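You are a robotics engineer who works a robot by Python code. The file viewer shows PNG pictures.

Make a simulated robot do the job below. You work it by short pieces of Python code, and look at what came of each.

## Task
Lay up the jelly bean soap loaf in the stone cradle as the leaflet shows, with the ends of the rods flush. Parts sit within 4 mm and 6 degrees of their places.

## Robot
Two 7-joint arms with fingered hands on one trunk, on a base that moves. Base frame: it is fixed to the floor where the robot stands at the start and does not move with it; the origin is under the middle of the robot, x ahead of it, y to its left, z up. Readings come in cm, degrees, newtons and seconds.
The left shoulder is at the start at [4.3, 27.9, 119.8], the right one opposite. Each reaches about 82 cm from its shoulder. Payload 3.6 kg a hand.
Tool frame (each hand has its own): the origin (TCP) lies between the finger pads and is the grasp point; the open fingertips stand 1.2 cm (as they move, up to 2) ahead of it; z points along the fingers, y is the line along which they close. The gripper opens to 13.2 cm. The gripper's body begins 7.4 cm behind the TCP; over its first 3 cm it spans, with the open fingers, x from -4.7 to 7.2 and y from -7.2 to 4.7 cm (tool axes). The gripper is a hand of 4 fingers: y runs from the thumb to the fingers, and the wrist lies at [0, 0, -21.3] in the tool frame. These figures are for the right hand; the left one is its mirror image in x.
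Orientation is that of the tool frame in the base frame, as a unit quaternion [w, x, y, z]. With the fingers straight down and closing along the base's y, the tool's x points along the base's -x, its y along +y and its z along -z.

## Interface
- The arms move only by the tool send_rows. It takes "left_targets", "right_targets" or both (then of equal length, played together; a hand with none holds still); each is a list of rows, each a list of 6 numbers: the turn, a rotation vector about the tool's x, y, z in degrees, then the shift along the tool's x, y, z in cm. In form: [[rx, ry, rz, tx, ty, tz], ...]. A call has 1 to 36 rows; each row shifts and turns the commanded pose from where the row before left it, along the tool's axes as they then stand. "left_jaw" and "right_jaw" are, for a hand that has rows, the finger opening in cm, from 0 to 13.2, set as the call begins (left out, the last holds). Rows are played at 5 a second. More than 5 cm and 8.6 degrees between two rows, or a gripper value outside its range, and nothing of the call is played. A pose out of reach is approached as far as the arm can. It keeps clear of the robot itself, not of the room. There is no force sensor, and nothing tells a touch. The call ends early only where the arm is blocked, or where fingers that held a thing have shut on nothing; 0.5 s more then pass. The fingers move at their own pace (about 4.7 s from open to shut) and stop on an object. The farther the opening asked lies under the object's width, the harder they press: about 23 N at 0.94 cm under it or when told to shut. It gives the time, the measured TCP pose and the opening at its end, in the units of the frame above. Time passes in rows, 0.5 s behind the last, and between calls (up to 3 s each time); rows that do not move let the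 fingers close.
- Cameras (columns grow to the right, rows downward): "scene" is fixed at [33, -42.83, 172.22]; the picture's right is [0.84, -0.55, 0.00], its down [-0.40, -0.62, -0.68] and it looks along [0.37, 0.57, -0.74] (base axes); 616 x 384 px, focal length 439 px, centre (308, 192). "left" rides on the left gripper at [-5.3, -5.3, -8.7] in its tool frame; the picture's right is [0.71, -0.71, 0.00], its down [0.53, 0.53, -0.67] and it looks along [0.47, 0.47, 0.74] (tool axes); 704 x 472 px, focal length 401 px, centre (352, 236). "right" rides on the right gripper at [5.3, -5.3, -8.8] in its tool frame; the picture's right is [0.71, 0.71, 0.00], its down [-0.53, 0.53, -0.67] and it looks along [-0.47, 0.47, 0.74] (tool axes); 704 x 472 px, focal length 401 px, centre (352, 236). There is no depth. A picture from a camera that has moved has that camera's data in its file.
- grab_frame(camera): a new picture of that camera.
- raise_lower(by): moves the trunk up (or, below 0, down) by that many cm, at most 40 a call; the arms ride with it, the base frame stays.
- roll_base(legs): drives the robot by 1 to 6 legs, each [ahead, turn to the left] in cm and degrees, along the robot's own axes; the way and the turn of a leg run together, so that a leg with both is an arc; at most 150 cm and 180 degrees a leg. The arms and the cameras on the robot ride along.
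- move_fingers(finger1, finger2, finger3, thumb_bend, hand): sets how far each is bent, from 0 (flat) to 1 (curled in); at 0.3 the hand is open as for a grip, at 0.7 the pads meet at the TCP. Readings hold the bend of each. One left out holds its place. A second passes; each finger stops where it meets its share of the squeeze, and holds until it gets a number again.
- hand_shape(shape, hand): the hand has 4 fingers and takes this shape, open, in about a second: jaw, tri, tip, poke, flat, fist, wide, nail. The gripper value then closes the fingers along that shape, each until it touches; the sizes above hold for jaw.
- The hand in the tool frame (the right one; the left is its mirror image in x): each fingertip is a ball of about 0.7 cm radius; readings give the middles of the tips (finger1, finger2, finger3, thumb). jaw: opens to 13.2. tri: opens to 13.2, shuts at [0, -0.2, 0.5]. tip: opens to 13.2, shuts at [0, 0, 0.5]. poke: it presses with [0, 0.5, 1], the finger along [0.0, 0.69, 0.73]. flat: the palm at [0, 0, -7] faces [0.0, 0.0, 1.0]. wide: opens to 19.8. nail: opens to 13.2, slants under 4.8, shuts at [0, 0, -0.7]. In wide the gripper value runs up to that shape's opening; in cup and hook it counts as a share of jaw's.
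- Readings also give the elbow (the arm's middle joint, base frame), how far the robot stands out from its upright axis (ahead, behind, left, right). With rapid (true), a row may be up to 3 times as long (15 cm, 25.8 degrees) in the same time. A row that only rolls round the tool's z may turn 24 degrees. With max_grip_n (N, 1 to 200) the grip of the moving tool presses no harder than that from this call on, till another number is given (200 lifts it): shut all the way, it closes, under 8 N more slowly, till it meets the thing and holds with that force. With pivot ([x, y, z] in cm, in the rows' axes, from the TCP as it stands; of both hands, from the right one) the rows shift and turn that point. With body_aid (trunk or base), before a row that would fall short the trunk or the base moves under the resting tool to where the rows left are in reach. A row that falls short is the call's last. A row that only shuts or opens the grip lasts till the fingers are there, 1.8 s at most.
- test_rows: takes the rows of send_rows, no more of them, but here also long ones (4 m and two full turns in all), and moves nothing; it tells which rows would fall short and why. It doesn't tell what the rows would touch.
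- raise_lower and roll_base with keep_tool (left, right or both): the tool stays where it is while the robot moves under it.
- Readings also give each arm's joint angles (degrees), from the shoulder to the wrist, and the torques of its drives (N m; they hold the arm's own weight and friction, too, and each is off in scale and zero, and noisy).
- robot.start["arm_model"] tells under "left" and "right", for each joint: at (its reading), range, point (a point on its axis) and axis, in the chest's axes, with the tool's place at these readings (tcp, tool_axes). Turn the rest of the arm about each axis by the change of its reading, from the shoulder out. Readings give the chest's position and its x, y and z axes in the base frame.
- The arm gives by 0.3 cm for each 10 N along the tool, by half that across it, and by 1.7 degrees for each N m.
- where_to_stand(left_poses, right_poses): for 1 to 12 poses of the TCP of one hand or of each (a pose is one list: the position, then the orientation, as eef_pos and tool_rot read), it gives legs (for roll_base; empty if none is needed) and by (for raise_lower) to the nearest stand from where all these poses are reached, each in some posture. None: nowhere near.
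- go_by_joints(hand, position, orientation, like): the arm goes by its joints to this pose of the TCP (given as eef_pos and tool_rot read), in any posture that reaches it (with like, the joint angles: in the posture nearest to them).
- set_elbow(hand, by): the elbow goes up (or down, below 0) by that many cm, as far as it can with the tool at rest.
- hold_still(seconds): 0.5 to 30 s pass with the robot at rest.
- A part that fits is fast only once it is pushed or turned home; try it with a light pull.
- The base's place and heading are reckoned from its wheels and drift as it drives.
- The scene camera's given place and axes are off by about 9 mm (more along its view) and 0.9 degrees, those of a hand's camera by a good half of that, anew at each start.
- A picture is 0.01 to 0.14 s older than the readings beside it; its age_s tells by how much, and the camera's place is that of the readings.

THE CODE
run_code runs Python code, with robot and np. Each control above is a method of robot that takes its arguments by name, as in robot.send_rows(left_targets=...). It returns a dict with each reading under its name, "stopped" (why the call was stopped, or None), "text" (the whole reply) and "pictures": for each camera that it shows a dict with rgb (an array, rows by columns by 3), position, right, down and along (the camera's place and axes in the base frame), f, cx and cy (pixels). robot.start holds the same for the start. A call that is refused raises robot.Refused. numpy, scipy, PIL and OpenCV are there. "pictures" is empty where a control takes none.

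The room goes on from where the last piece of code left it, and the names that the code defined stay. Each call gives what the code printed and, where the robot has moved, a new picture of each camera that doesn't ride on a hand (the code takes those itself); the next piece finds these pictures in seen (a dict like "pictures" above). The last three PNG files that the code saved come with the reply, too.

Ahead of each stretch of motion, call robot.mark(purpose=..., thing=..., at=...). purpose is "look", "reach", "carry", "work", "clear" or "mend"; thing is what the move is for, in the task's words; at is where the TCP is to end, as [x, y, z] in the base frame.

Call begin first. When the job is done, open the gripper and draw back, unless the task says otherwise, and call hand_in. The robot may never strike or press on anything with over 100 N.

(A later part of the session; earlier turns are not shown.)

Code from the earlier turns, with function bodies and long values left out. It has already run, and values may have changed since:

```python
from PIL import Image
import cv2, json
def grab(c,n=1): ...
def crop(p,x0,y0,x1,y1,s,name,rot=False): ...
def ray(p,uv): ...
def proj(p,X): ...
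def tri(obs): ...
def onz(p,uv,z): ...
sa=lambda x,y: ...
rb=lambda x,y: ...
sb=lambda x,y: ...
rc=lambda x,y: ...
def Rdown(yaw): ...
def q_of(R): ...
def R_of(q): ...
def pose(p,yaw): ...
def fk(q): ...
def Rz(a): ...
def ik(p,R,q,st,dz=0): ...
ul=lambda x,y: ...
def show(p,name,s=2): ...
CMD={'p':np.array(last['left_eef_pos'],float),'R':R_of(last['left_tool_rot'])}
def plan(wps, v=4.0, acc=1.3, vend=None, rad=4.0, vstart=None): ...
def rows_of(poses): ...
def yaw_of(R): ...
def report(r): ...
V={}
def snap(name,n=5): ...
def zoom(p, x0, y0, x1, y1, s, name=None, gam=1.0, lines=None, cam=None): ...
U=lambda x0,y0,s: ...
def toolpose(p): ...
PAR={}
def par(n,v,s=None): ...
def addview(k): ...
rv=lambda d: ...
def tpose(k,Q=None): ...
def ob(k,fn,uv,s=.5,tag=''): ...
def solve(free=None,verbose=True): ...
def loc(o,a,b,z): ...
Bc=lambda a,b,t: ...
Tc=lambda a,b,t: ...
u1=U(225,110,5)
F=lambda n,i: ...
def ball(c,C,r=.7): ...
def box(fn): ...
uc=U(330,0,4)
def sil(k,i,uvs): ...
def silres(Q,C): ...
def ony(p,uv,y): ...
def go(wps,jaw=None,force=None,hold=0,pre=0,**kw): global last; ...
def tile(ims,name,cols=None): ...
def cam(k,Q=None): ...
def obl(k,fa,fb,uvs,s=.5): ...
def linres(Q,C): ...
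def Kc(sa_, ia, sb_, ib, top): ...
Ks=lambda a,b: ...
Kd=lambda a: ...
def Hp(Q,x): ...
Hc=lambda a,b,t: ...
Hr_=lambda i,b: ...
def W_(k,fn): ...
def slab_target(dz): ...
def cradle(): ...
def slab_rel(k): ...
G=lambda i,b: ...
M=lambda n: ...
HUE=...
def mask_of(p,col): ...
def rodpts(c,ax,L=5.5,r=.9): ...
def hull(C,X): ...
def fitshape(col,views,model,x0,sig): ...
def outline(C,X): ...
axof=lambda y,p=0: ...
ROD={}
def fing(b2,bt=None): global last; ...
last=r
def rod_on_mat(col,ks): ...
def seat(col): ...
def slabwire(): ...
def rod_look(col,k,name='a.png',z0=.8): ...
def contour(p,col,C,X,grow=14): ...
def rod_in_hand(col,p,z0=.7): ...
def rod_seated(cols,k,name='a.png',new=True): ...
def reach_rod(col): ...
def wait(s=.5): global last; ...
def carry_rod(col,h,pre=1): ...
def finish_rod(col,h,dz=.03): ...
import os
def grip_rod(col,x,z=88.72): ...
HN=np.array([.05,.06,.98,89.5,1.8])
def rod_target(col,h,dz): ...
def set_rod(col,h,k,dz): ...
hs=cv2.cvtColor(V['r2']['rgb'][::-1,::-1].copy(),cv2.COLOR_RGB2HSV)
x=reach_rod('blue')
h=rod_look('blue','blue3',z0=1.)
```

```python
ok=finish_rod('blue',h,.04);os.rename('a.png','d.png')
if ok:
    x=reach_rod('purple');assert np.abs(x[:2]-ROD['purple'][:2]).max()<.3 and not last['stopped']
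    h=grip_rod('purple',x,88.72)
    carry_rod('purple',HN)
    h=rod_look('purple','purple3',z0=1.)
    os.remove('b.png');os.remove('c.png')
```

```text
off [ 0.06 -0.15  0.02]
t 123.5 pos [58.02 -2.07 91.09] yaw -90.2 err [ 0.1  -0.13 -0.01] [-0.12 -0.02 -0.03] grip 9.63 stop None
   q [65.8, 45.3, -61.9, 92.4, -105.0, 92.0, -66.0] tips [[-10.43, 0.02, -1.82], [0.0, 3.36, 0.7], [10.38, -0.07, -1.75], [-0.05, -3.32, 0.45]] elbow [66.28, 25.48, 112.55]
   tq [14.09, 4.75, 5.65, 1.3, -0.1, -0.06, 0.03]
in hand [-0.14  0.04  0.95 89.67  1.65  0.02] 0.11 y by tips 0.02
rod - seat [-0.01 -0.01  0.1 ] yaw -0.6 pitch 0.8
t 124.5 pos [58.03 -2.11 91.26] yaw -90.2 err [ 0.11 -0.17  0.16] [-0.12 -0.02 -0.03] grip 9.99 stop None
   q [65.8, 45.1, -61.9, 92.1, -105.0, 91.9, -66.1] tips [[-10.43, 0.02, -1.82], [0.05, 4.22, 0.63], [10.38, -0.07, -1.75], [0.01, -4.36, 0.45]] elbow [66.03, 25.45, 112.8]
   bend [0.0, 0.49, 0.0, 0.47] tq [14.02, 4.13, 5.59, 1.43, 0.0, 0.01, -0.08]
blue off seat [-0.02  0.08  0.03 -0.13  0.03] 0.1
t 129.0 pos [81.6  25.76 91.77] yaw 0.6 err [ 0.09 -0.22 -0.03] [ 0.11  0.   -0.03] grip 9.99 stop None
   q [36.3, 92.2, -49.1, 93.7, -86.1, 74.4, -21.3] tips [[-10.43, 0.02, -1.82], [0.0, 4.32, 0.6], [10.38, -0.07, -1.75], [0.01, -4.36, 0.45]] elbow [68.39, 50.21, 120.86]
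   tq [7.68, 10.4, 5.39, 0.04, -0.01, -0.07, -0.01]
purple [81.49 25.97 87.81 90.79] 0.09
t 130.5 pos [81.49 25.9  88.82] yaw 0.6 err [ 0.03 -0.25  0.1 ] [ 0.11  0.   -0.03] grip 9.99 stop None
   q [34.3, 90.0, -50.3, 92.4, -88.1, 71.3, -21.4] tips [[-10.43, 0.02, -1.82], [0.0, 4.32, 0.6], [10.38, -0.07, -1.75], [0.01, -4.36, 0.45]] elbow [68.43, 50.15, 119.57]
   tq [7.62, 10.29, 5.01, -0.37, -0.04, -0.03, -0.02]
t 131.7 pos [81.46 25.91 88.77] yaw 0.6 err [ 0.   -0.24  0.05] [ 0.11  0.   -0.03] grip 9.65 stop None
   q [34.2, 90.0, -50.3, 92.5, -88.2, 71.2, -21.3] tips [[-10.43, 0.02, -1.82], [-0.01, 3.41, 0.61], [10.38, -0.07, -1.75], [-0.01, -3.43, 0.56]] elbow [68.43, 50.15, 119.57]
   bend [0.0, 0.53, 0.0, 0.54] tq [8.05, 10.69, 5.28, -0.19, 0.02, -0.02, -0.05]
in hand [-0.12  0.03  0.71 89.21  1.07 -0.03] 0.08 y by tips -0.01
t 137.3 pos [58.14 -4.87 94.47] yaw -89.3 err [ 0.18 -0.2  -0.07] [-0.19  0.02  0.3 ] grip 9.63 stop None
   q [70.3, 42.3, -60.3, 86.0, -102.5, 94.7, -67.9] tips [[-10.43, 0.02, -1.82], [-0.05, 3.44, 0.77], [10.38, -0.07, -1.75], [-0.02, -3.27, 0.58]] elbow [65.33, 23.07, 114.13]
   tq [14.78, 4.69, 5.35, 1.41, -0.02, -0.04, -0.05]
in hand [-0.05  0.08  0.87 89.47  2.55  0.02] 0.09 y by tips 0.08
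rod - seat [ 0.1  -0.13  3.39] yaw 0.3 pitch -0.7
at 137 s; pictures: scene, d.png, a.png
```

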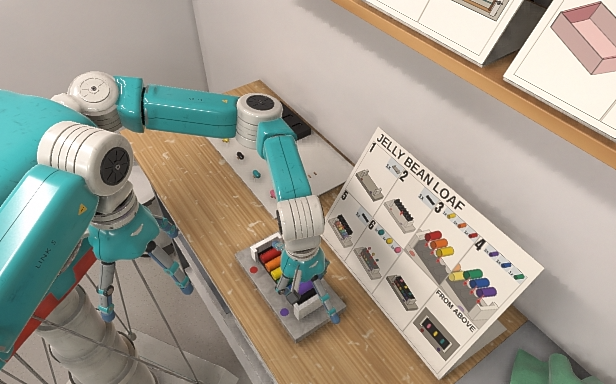

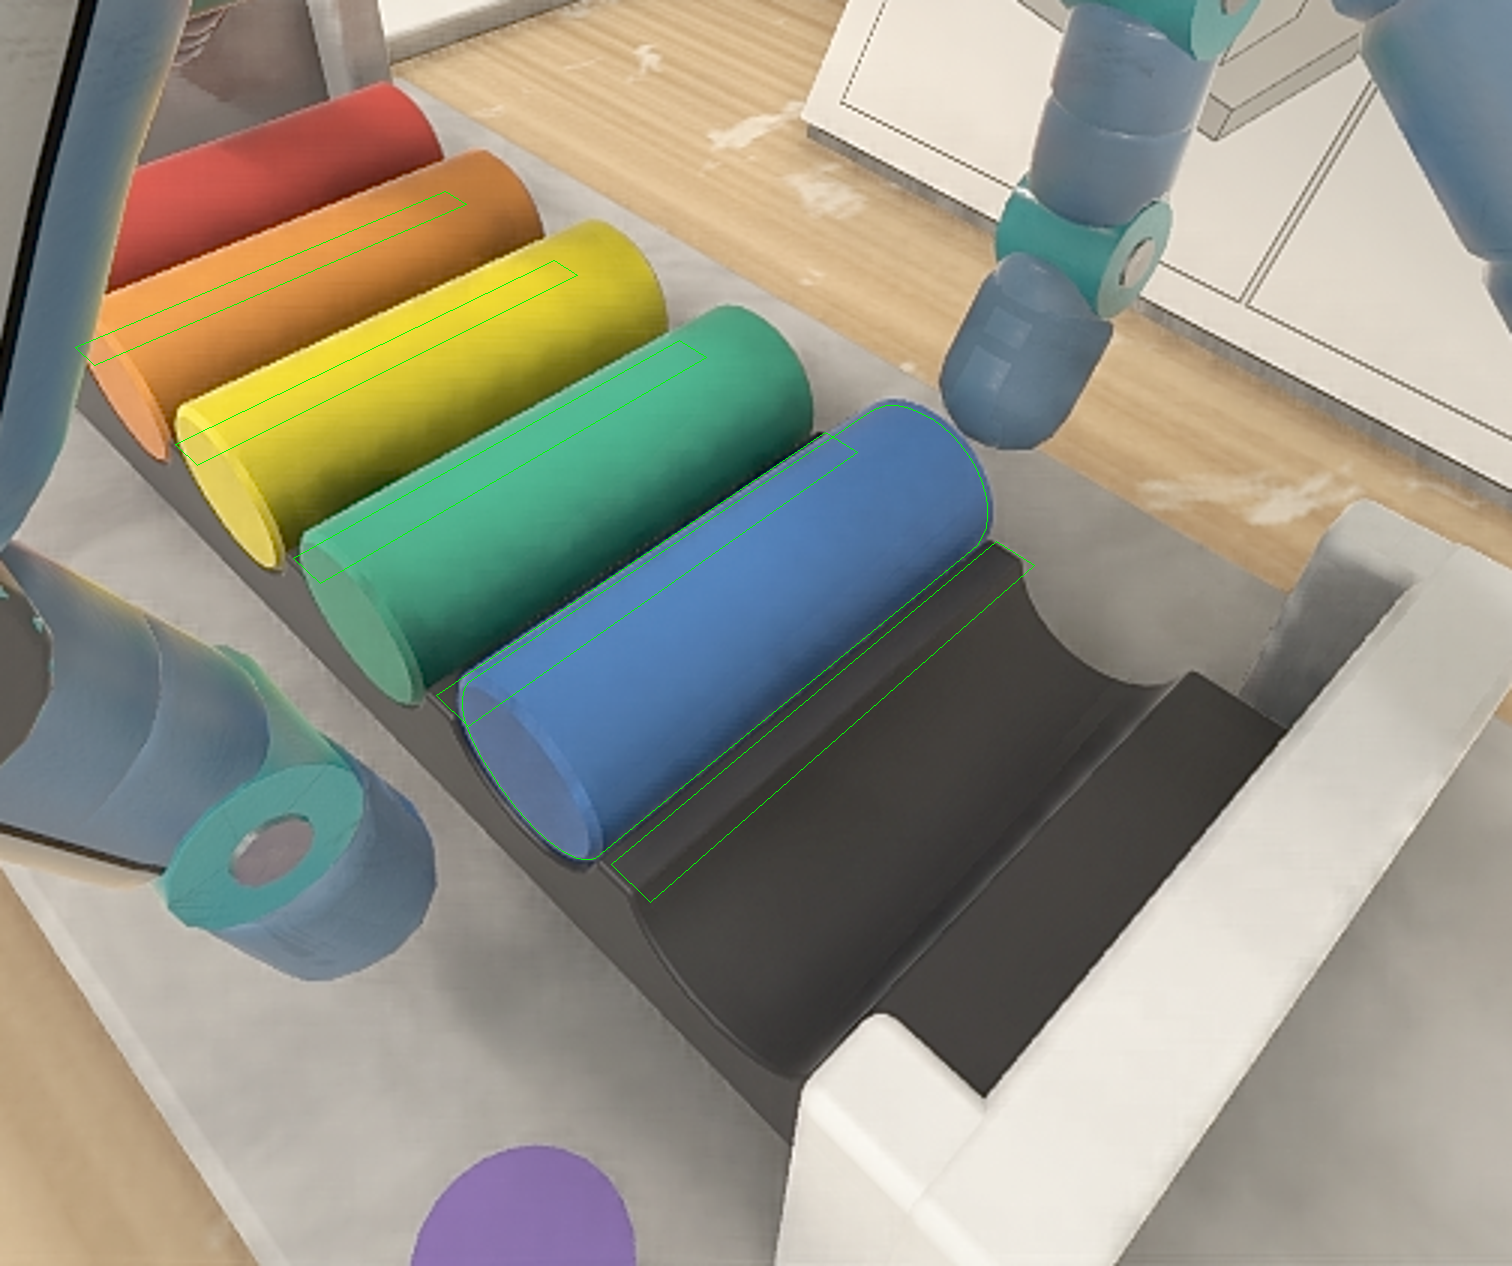

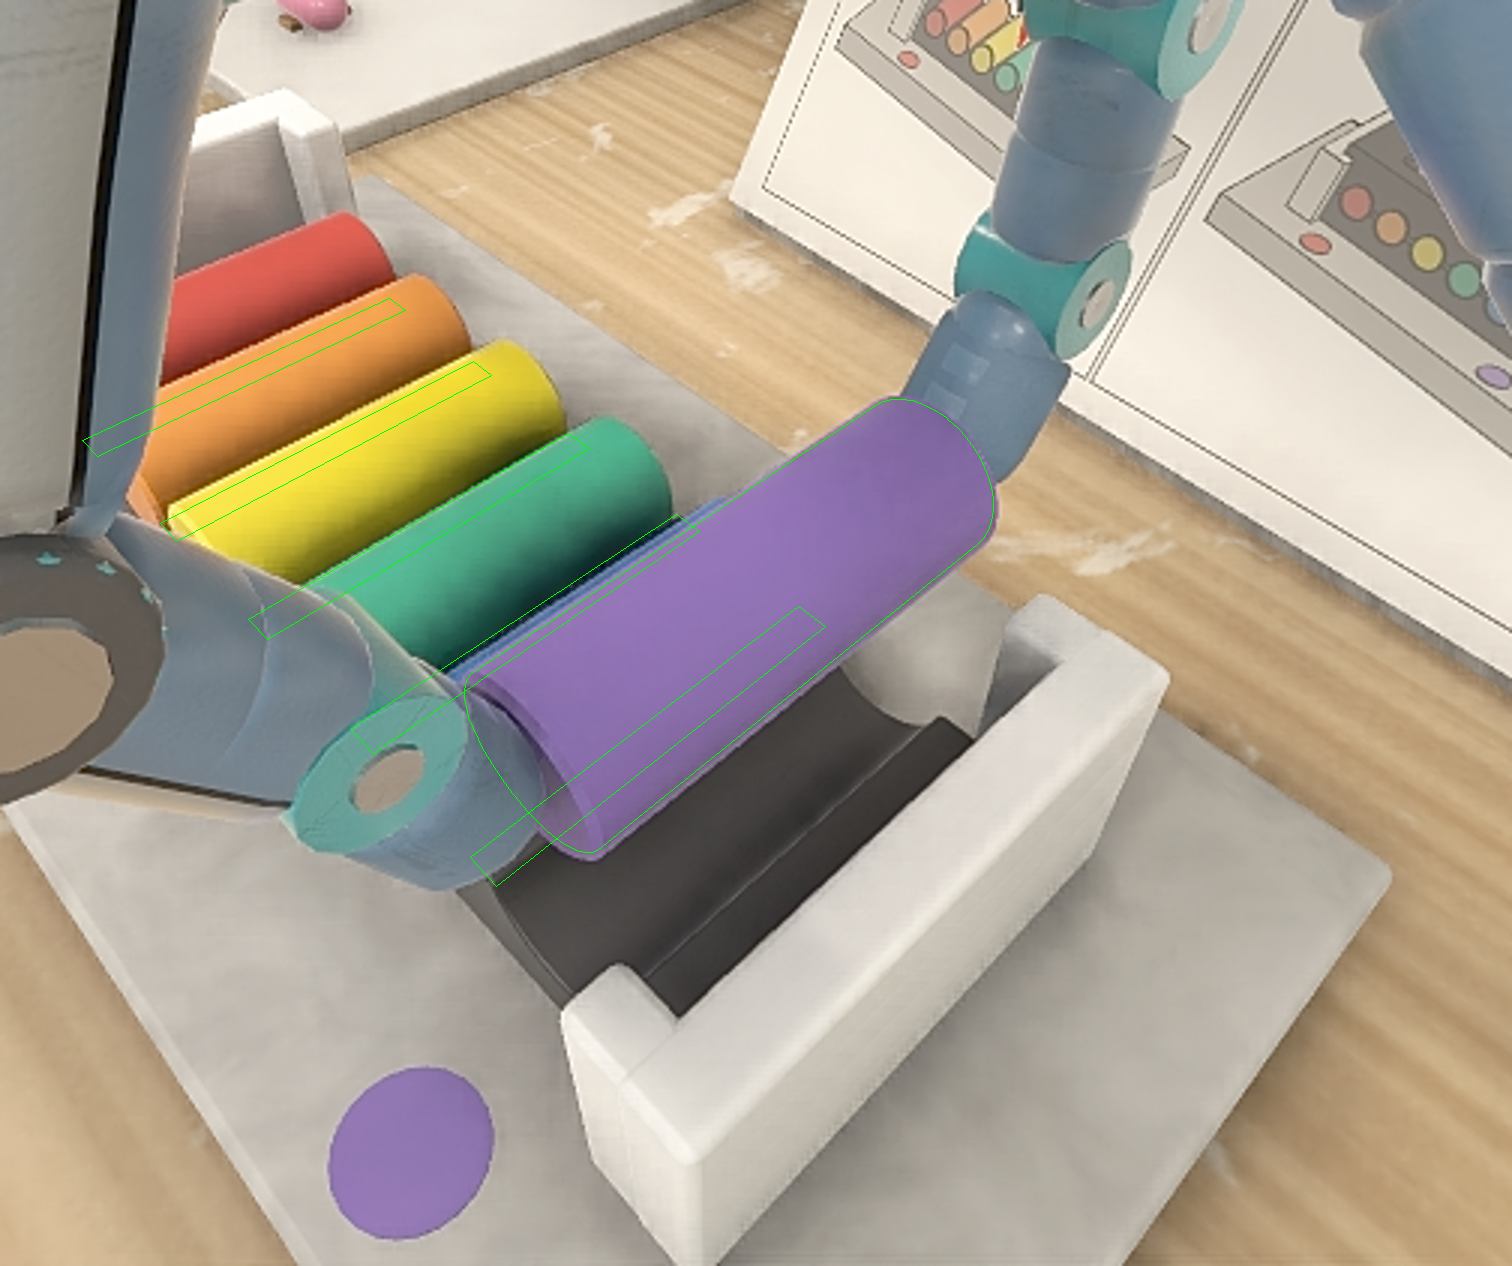

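```python
PAR['B2'][0]-=.03
ok=finish_rod('purple',h,.04);os.remove('b.png')
S4=grab('scene',4);crop(S4,230,180,370,350,7,'b.png')
```

```text
off [ 0.08 -0.13 -0.02]
t 139.0 pos [57.95 -4.72 90.95] yaw -89.7 err [ 0.08 -0.16 -0.14] [0.05 0.2  0.01] grip 9.63 stop None
   q [67.8, 41.1, -62.4, 85.3, -105.4, 91.6, -68.4] tips [[-10.43, 0.02, -1.82], [-0.05, 3.44, 0.77], [10.38, -0.07, -1.75], [-0.04, -3.15, 0.54]] elbow [65.0, 23.05, 112.89]
   tq [14.31, 4.68, 5.16, 1.45, 0.0, -0.06, -0.02]
in hand [ 0.    0.15  0.85 90.94  1.34 -0.03] 0.16 y by tips 0.15
rod - seat [0.03 0.01 0.03] yaw -1.6 pitch 1.0
t 140.2 pos [57.97 -4.71 90.93] yaw -89.7 err [ 0.1  -0.15 -0.16] [0.05 0.2  0.01] grip 9.98 stop None
   q [67.8, 41.1, -62.4, 85.3, -105.4, 91.6, -68.4] tips [[-10.43, 0.02, -1.82], [-0.03, 4.2, 0.6], [10.38, -0.07, -1.75], [-0.02, -4.31, 0.58]] elbow [65.0, 23.54, 112.65]
   bend [0.0, 0.48, 0.0, 0.48] tq [14.65, 3.97, 5.17, 1.28, 0.0, -0.02, 0.05]
purple off seat [-0.09  0.    0.02 -0.77 -0.  ] 0.19
at 140 s; pictures: scene, a.png, b.png
```

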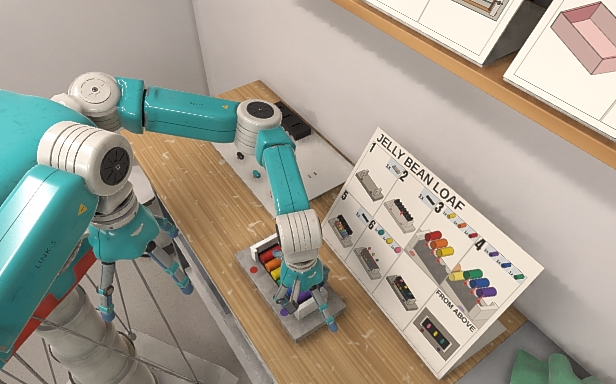

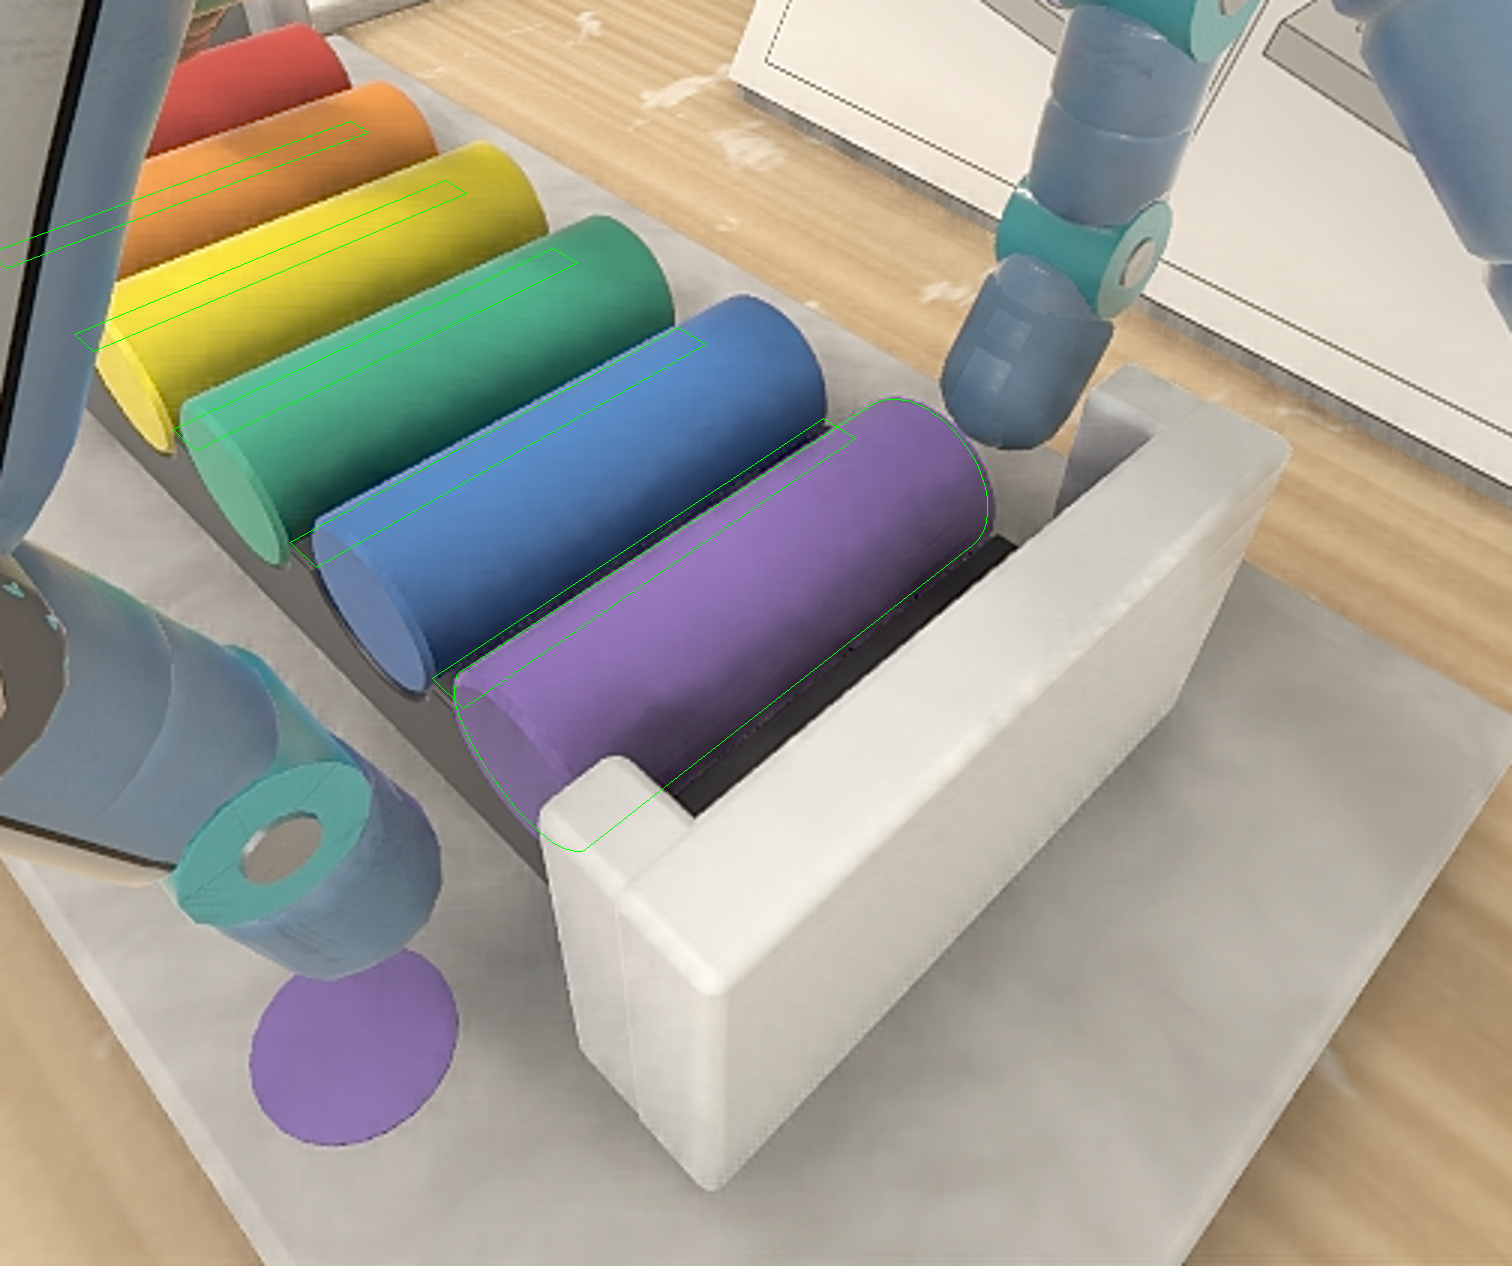

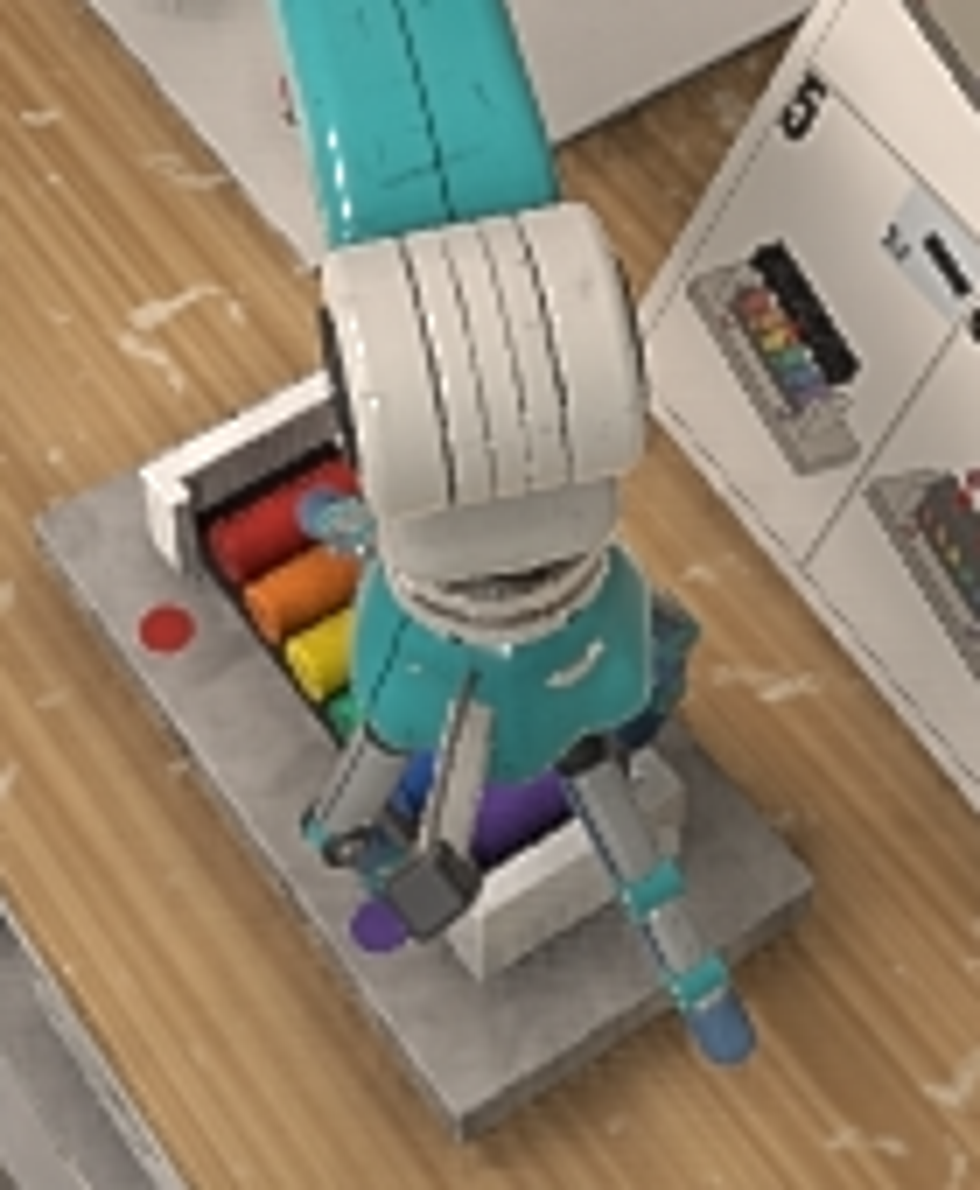

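```python
TT=PAR['T'].copy();RT=rv(axof(TT[2])*-6)@Rdown(TT[2]-135);print(RT[:,2])
gp=np.array([TT[0],TT[1],PAR['zm'][0]+1.52])-RT@[0,0,.5];print(gp)
p0=CMD['p'].copy()
w=[(np.r_[p0[:2],99],CMD['R']),((64,22,100),-62),((83.5,46,98),RT)]
print(robot.test_rows(left_targets=rows_of(plan(w+[(gp+[0,0,4],RT),(gp,RT)])))['text'])
robot.mark(purpose='reach',thing='top slab',at=[float(v) for v in gp])
r=go(w,jaw=9.8,force=15,v=4,acc=1.1,vstart=.7,vend=.8,rad=6)
p=snap('t1');addview('t1');zoom(p,0,0,704,472,2,'a.png',.7,box(Tc),cam('t1'))
R5=grab('right',8);zoom(R5,170,170,400,330,5,'b.png',.8)
```

```text
[ 0.1   0.   -0.99]
[88.15 48.69 88.87]
every row is in reach
left fingertips at the last pose, as now bent (base frame): [[95.5, 41.3, 91.4], [91.3, 51.5, 88.5], [80.7, 55.8, 89.8], [85.3, 45.5, 88.0]]
t 145.1 pos [83.6  45.9  98.02] yaw -44.4 err [ 0.1  -0.1   0.02] [ 0.07  0.25 -0.13] grip 9.74 stop None
   q [30.6, 126.4, -70.3, 100.3, -60.4, 50.0, -98.2] tips [[-5.54, 0.05, 0.47], [-0.1, 5.59, 0.48], [5.57, 0.01, 0.46], [-0.07, -5.56, 0.51]] elbow [59.63, 57.38, 134.69]
   tq [3.13, 10.62, 4.09, -2.45, -0.1, 0.07, -0.06]
at 145 s; pictures: scene, a.png, b.png
```

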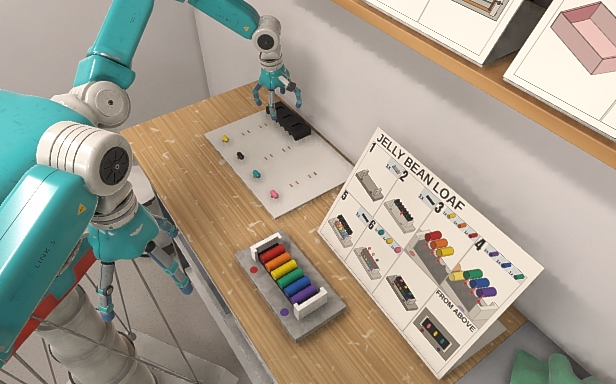

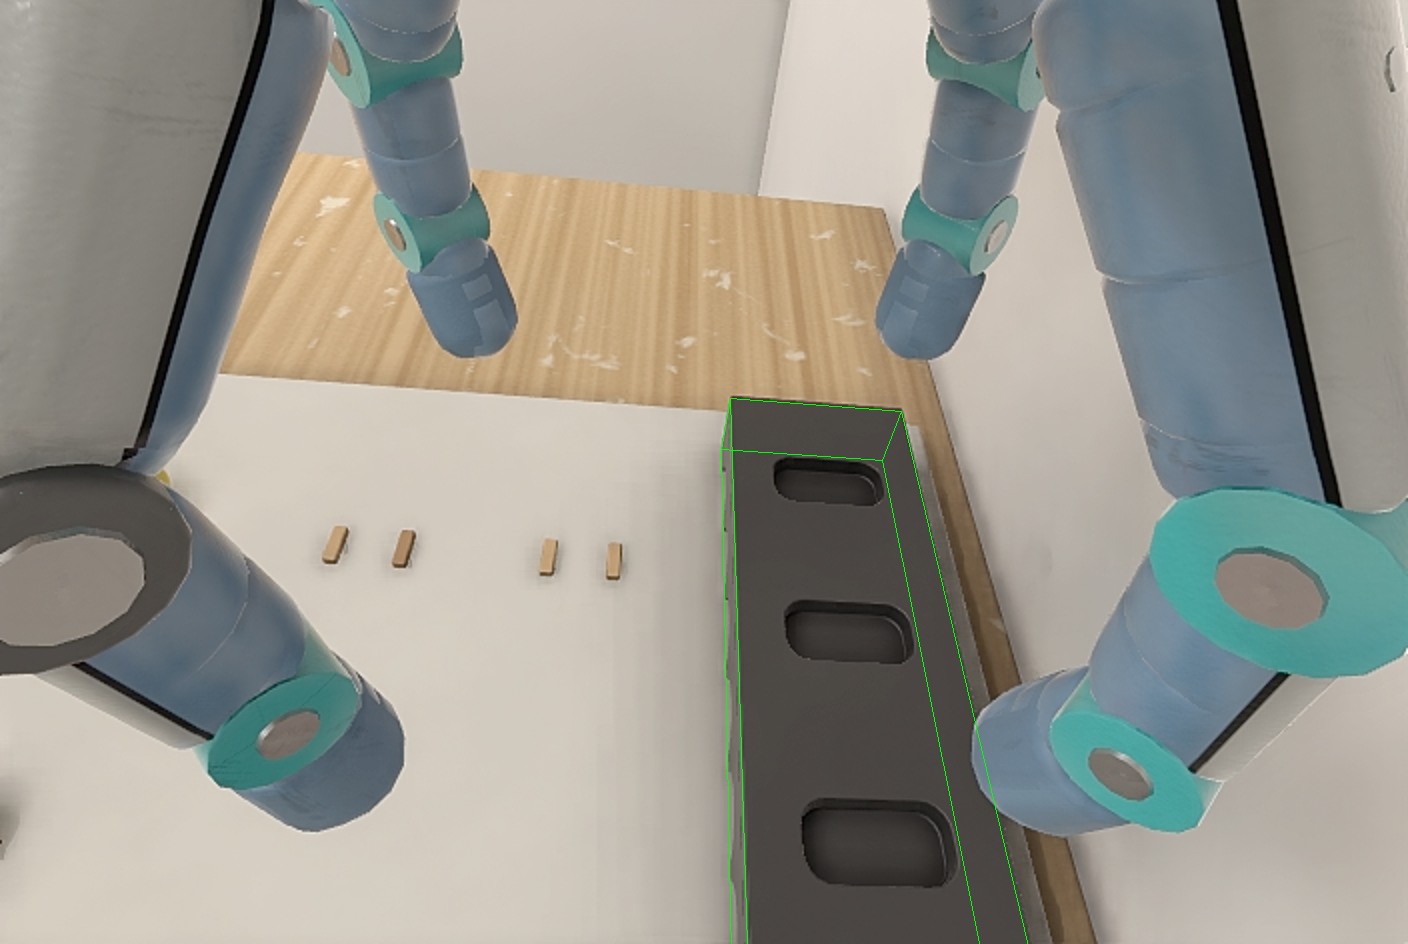

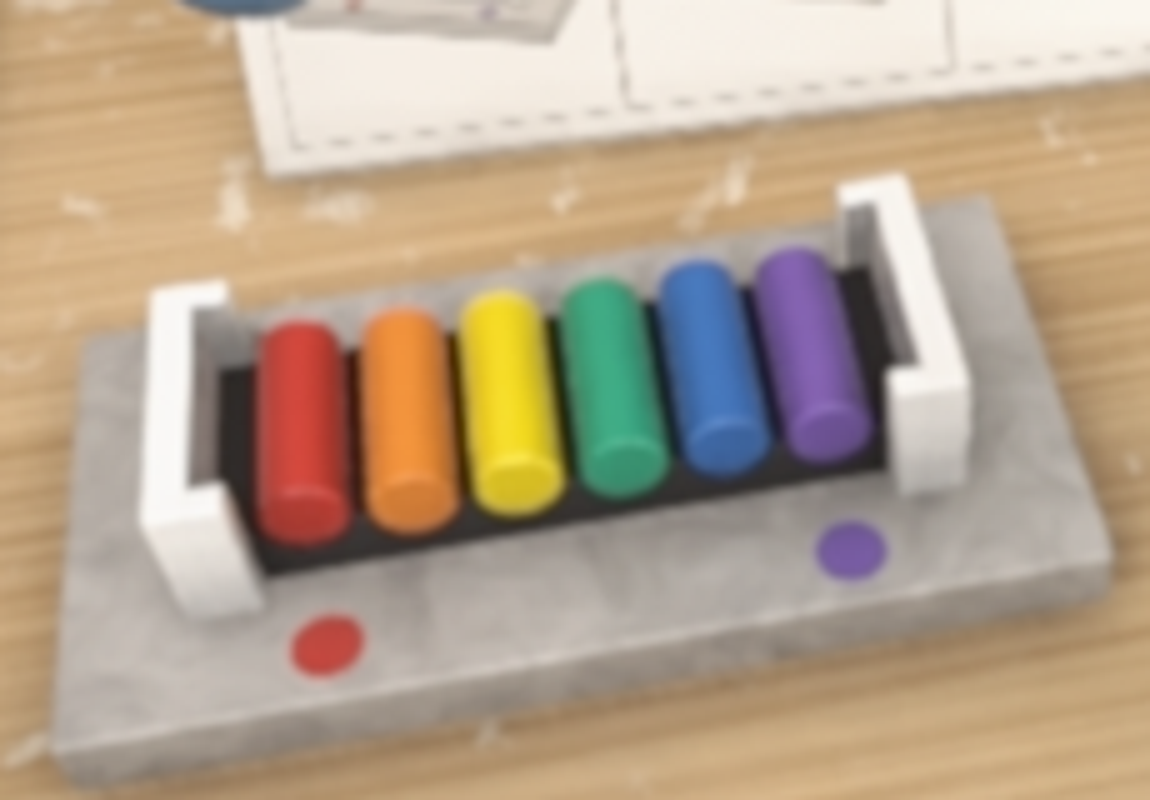

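```python
ob('t1',Tc(1,1,1),ul(730,395),.6);ob('t1',Tc(1,-1,1),ul(902,408),.6)
obl('t1',Tc(1,1,1),Tc(-1,1,1),[ul(747,940)],.8);obl('t1',Tc(1,-1,1),Tc(-1,-1,1),[ul(1027,940)],.8)
ob('t1',lambda Q:Q['tabFL'],ul(884,208),.8)
par('pp',5.);Tp=lambda i:(lambda Q:loc(Q['T'],i*Q['pp'][0],0,Q['zm'][0]+Q['h'][1]))
for k,i,uv in [('t1',1,ul(828,481)),('t1',0,ul(849,631)),('t1',-1,ul(880,842)),('v1',-1,u1(1120,506)),('v2',1,uc(388,265)),('r1',-1,ul(1216,680))]: ob(k,Tp(i),uv,1.2,'pocket')
ob('r1',Tc(-1,1,1),ul(949,696),.6);ob('r1',Tc(-1,1,0),ul(916,762),.6);ob('r2',Tc(-1,1,1),ul(1026,537),.6);ob('r2',Tc(-1,1,0),ul(975,640),.6)
B2keep=PAR['B2'].copy();solve(verbose=False)
for n in['mt','mr','zm','T','LW','h','pp','tabFL','K','zs','dt_t1']:print(n,PAR[n])
for xy in [(1097,942),(928,360),(884,208)]:print('wall',onz(cam('t1'),ul(*xy),86.45))
TT=PAR['T'].copy();RT=rv(axof(TT[2])*-6)@Rdown(TT[2]-135);gp=np.array([TT[0],TT[1],PAR['zm'][0]+1.5])-RT@[0,0,.5]-[.1,-.1,0]
r=go([(gp+[0,0,4.5],RT),(gp+[0,0,2.6],RT)],v=2,acc=.8,vend=.4,rad=3)
p=snap('t2');addview('t2');zoom(p,0,0,704,472,2,'a.png',.7,box(Tc),cam('t2'));t,R=tpose('t2');print(p['tips']@R.T+t-[TT[0],TT[1],PAR['zm'][0]])
```

```text
mt [-0.21  0.04  0.45]
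mr [-0.08 -0.05 -0.26]
zm [86.85]
T [88.2  48.71 90.63]
LW [16.71  5.55]
h [1.78 2.38]
pp [5.03]
tabFL [93.8  75.77 85.97]
K [58.01  1.53 90.72]
zs [88.2]
dt_t1 [-0.   -0.04 -0.02]
wall [94.   42.66 86.45]
wall [93.71 63.18 86.45]
wall [93.56 74.83 86.45]
t 147.1 pos [88.05 48.62 91.35] yaw -44.4 err [ 0.01 -0.19 -0.1 ] [ 0.22  0.31 -0.12] grip 9.74 stop None
   q [28.4, 114.5, -75.2, 84.8, -57.5, 46.1, -107.6] tips [[-5.54, 0.05, 0.47], [-0.1, 5.59, 0.48], [5.57, 0.01, 0.46], [-0.07, -5.56, 0.51]] elbow [63.14, 56.64, 129.44]
   tq [3.3, 12.14, 3.97, -2.67, -0.08, -0.04, 0.01]
[[ 3.87 -3.89  4.47]
 [ 3.88  3.88  4.49]
 [-4.03  3.88  3.72]
 [-3.92 -4.04  3.65]]
at 147 s; pictures: scene, a.png
```

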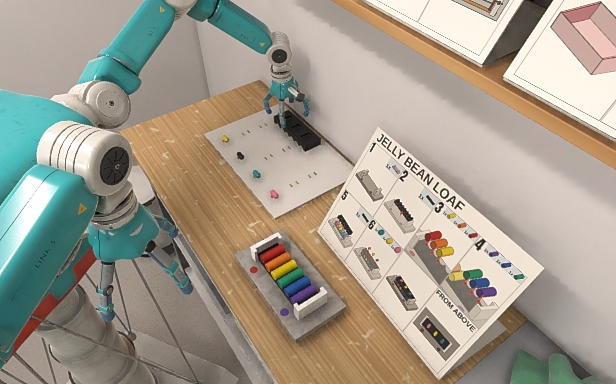

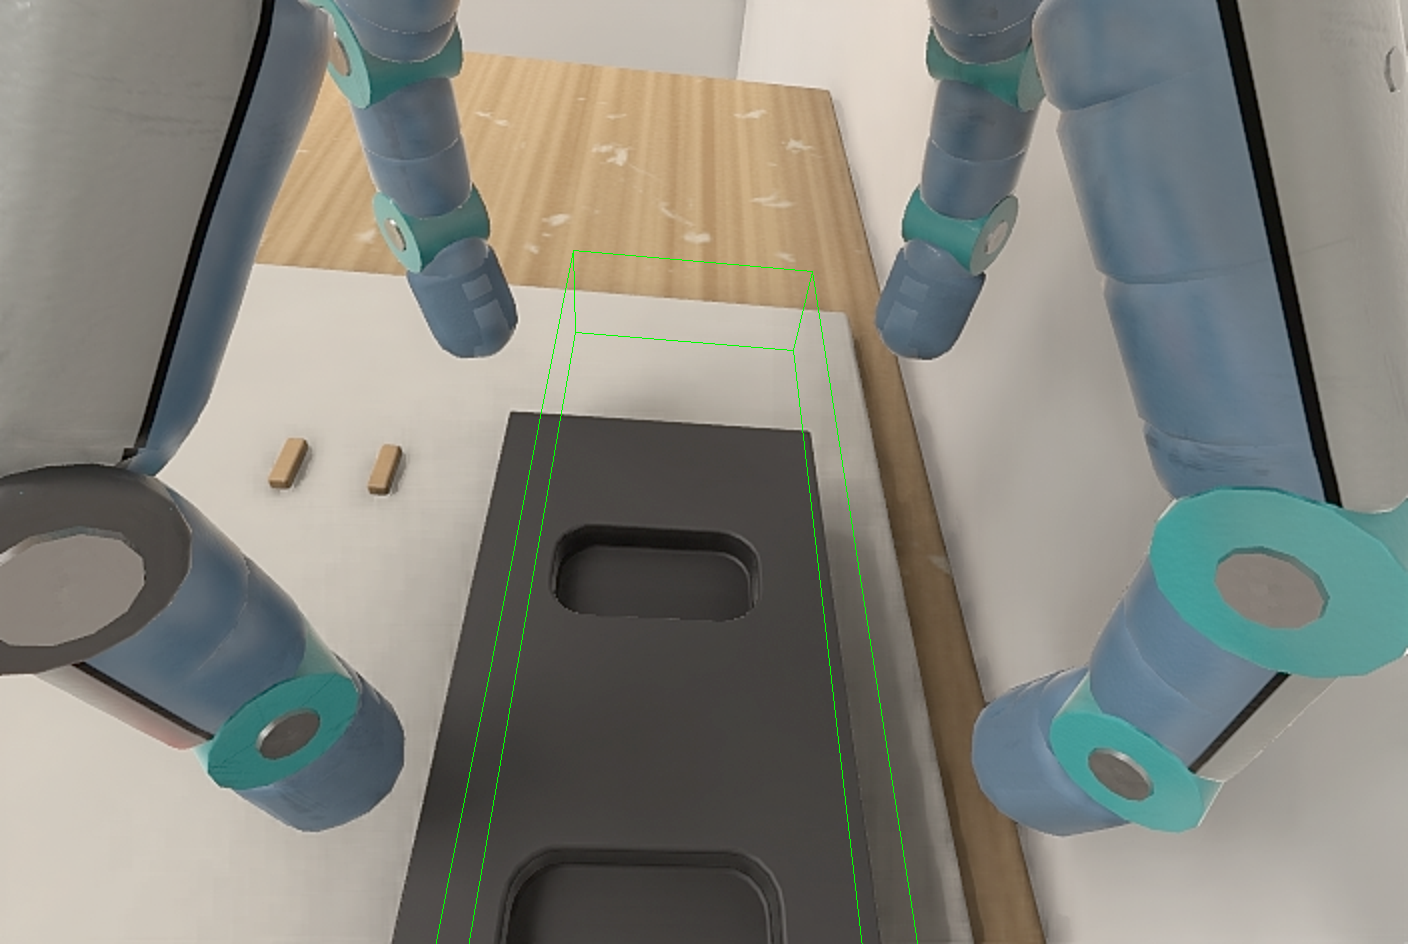

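```python
C=cam('t2');zt=PAR['zm'][0]+PAR['h'][1]
for xy in [(510,411),(810,431),(391,942),(880,942),(656,572)]:print(xy,onz(C,ul(*xy),zt))
print('mat corner',onz(C,ul(846,313),86.85),onz(cam('t1'),ul(918,427),86.85))
Sa=grab('scene',8);crop(Sa,195,90,365,230,7,'a.png')
R6=grab('right',8);print(np.abs(R6['rgb'].astype(float)-R5['rgb'])[140:300,300:530].mean());zoom(R6,170,170,400,330,4,'b.png',.8)
p2=grab('left',3);print(np.abs(p2['rgb'].astype(float)-V['t2']['rgb']).mean())
```

```text
(510, 411) [84.83 51.65 89.23]
(810, 431) [90.41 51.77 89.23]
(391, 942) [85.   43.1  89.23]
(880, 942) [90.58 43.28 89.23]
(656, 572) [87.68 48.32 89.23]
mat corner [92.44 58.91 86.85] [92.44 58.82 86.85]
4.968759057971014
4.646004871276323
at 147 s; pictures: a.png, b.png
```

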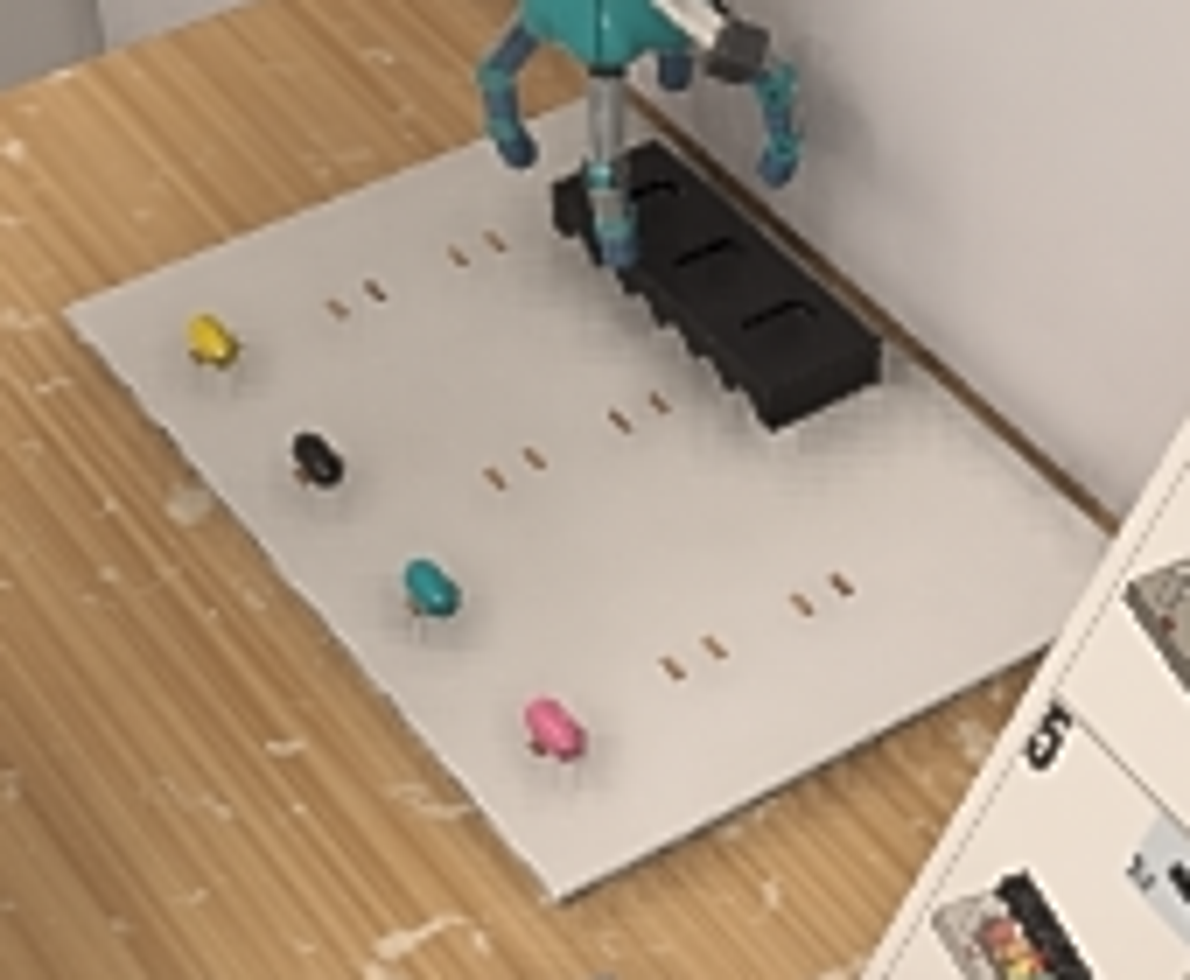

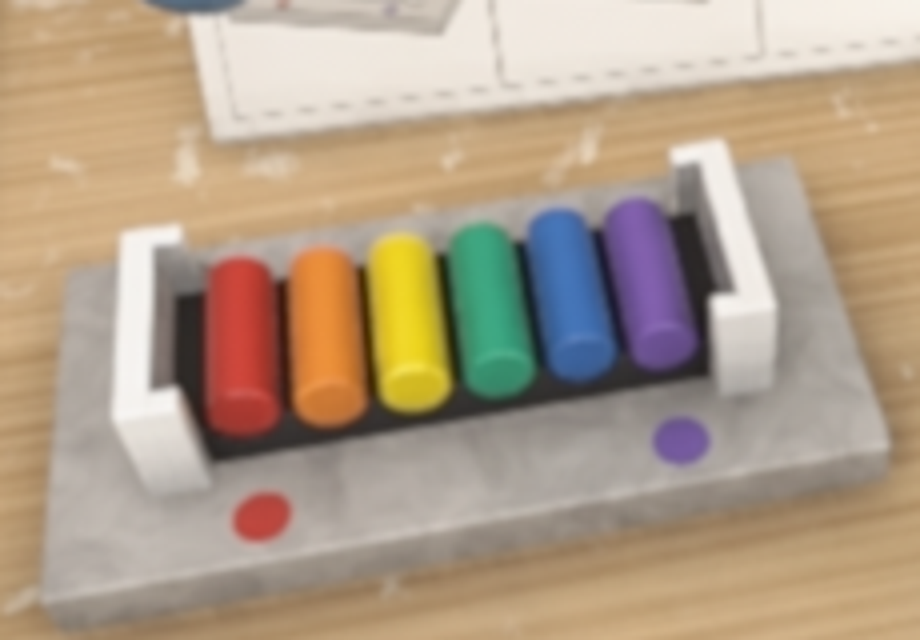

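```python
par('T2',[87.79,43.36,91.15]);T2c=lambda a,b,t:(lambda Q:loc(Q['T2'],a*Q['LW'][0]/2,b*Q['LW'][1]/2,Q['zm'][0]+t*Q['h'][1]))
TT=PAR['T2'].copy();RT=rv(axof(TT[2])*-5)@Rdown(TT[2]-135);gp=np.array([TT[0],TT[1],PAR['zm'][0]+1.55])-RT@[0,0,.5]-[.04,-.15,0]
robot.mark(purpose='reach',thing='top slab',at=[float(v) for v in gp])
r=go([(gp+[0,0,2.6],RT)],v=2,acc=.9)
p=snap('t3');addview('t3');zoom(p,0,0,704,472,1,'b.png',.7,box(T2c),cam('t3'))
def dark(k,X): 
    u=proj(cam(k),X).astype(int);return V[k]['rgb'][u[1],u[0]].mean()
chk=[(dark('t3',loc(TT,a_,b2,zt)),dark('t3',loc(TT,a2,b3,zt))) for a_,b2,a2,b3 in[(8.1,0,8.7,0),(6,2.6,6,2.98),(6,-2.6,6,-2.98),(0,2.6,0,2.98),(0,-2.6,0,-2.98)]];print(np.array(chk).T)
if all(b2>1.4*a_ for a_,b2 in chk):
    r=go([(gp,RT)],v=1,acc=.6,vend=.3)
    p=snap('t4');addview('t4');zoom(p,0,0,704,472,2,'a.png',.7,box(T2c),cam('t4'));t,R=tpose('t4');print(p['tips']@R.T+t-[TT[0],TT[1],PAR['zm'][0]])
```

```text
t 148.4 pos [87.84 43.45 91.38] yaw -44.0 err [ 0.13 -0.06 -0.12] [ 0.22 -0.07 -0.23] grip 9.74 stop None
   q [31.2, 110.8, -69.5, 86.5, -66.4, 51.6, -96.1] tips [[-5.54, 0.05, 0.47], [-0.1, 5.59, 0.48], [5.57, 0.01, 0.46], [-0.07, -5.56, 0.51]] elbow [64.45, 55.46, 127.64]
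   tq [4.66, 12.27, 3.95, -1.84, 0.03, -0.11, -0.01]
[[ 45.    44.    42.33  46.33  40.33]
 [179.67 166.33 123.   143.    51.33]]
at 148 s; pictures: scene, b.png
```

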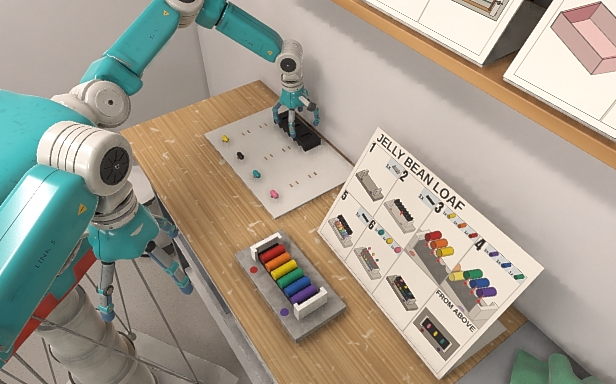

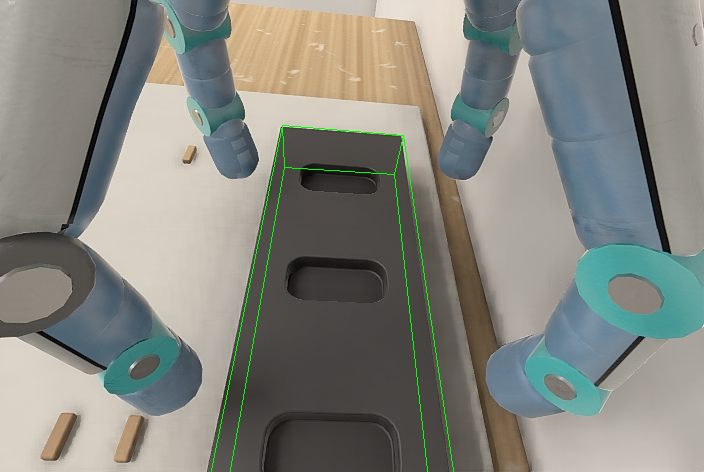

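```python
r=go([(gp+[-.03,0,.05],RT)],v=1,acc=.6,vend=.3)
p=snap('t4');addview('t4');zoom(p,0,0,704,472,1,'b.png',.7,box(T2c),cam('t4'));t,R=tpose('t4');print(p['tips']@R.T+t-[TT[0],TT[1],PAR['zm'][0]])
assert dark('t4',loc(TT,8.8,0,zt))>2*dark('t4',loc(TT,8.0,0,zt))
r=go([],jaw=7.2,force=15,hold=3)
p=snap('t5');addview('t5');zoom(p,0,0,704,472,2,'a.png',.6)
```

```text
t 149.8 pos [87.9  43.47 88.97] yaw -44.0 err [ 0.22 -0.04  0.02] [ 0.22 -0.07 -0.23] grip 9.74 stop None
   q [29.7, 108.3, -70.5, 85.7, -67.4, 48.6, -95.5] tips [[-5.54, 0.05, 0.47], [-0.1, 5.59, 0.48], [5.57, 0.01, 0.46], [-0.07, -5.56, 0.51]] elbow [65.33, 55.3, 126.77]
   tq [4.11, 12.15, 3.51, -2.21, -0.02, -0.06, -0.02]
[[ 4.01 -3.74  1.94]
 [ 3.96  4.02  1.96]
 [-3.96  3.97  1.28]
 [-3.78 -3.96  1.2 ]]
t 151.5 pos [87.88 43.47 88.96] yaw -44.0 err [ 0.2  -0.04  0.01] [ 0.05  0.12 -0.24] grip 7.78 stop None
   q [29.7, 108.3, -70.5, 85.7, -67.2, 48.7, -95.6] tips [[-4.38, 0.04, 0.57], [-0.02, 4.35, 0.5], [4.59, -0.02, 0.49], [0.03, -4.64, 0.49]] elbow [65.33, 55.3, 126.77]
   tq [4.85, 12.57, 4.14, -2.18, -0.01, -0.02, -0.07]
at 152 s; pictures: scene, b.png, a.png
```

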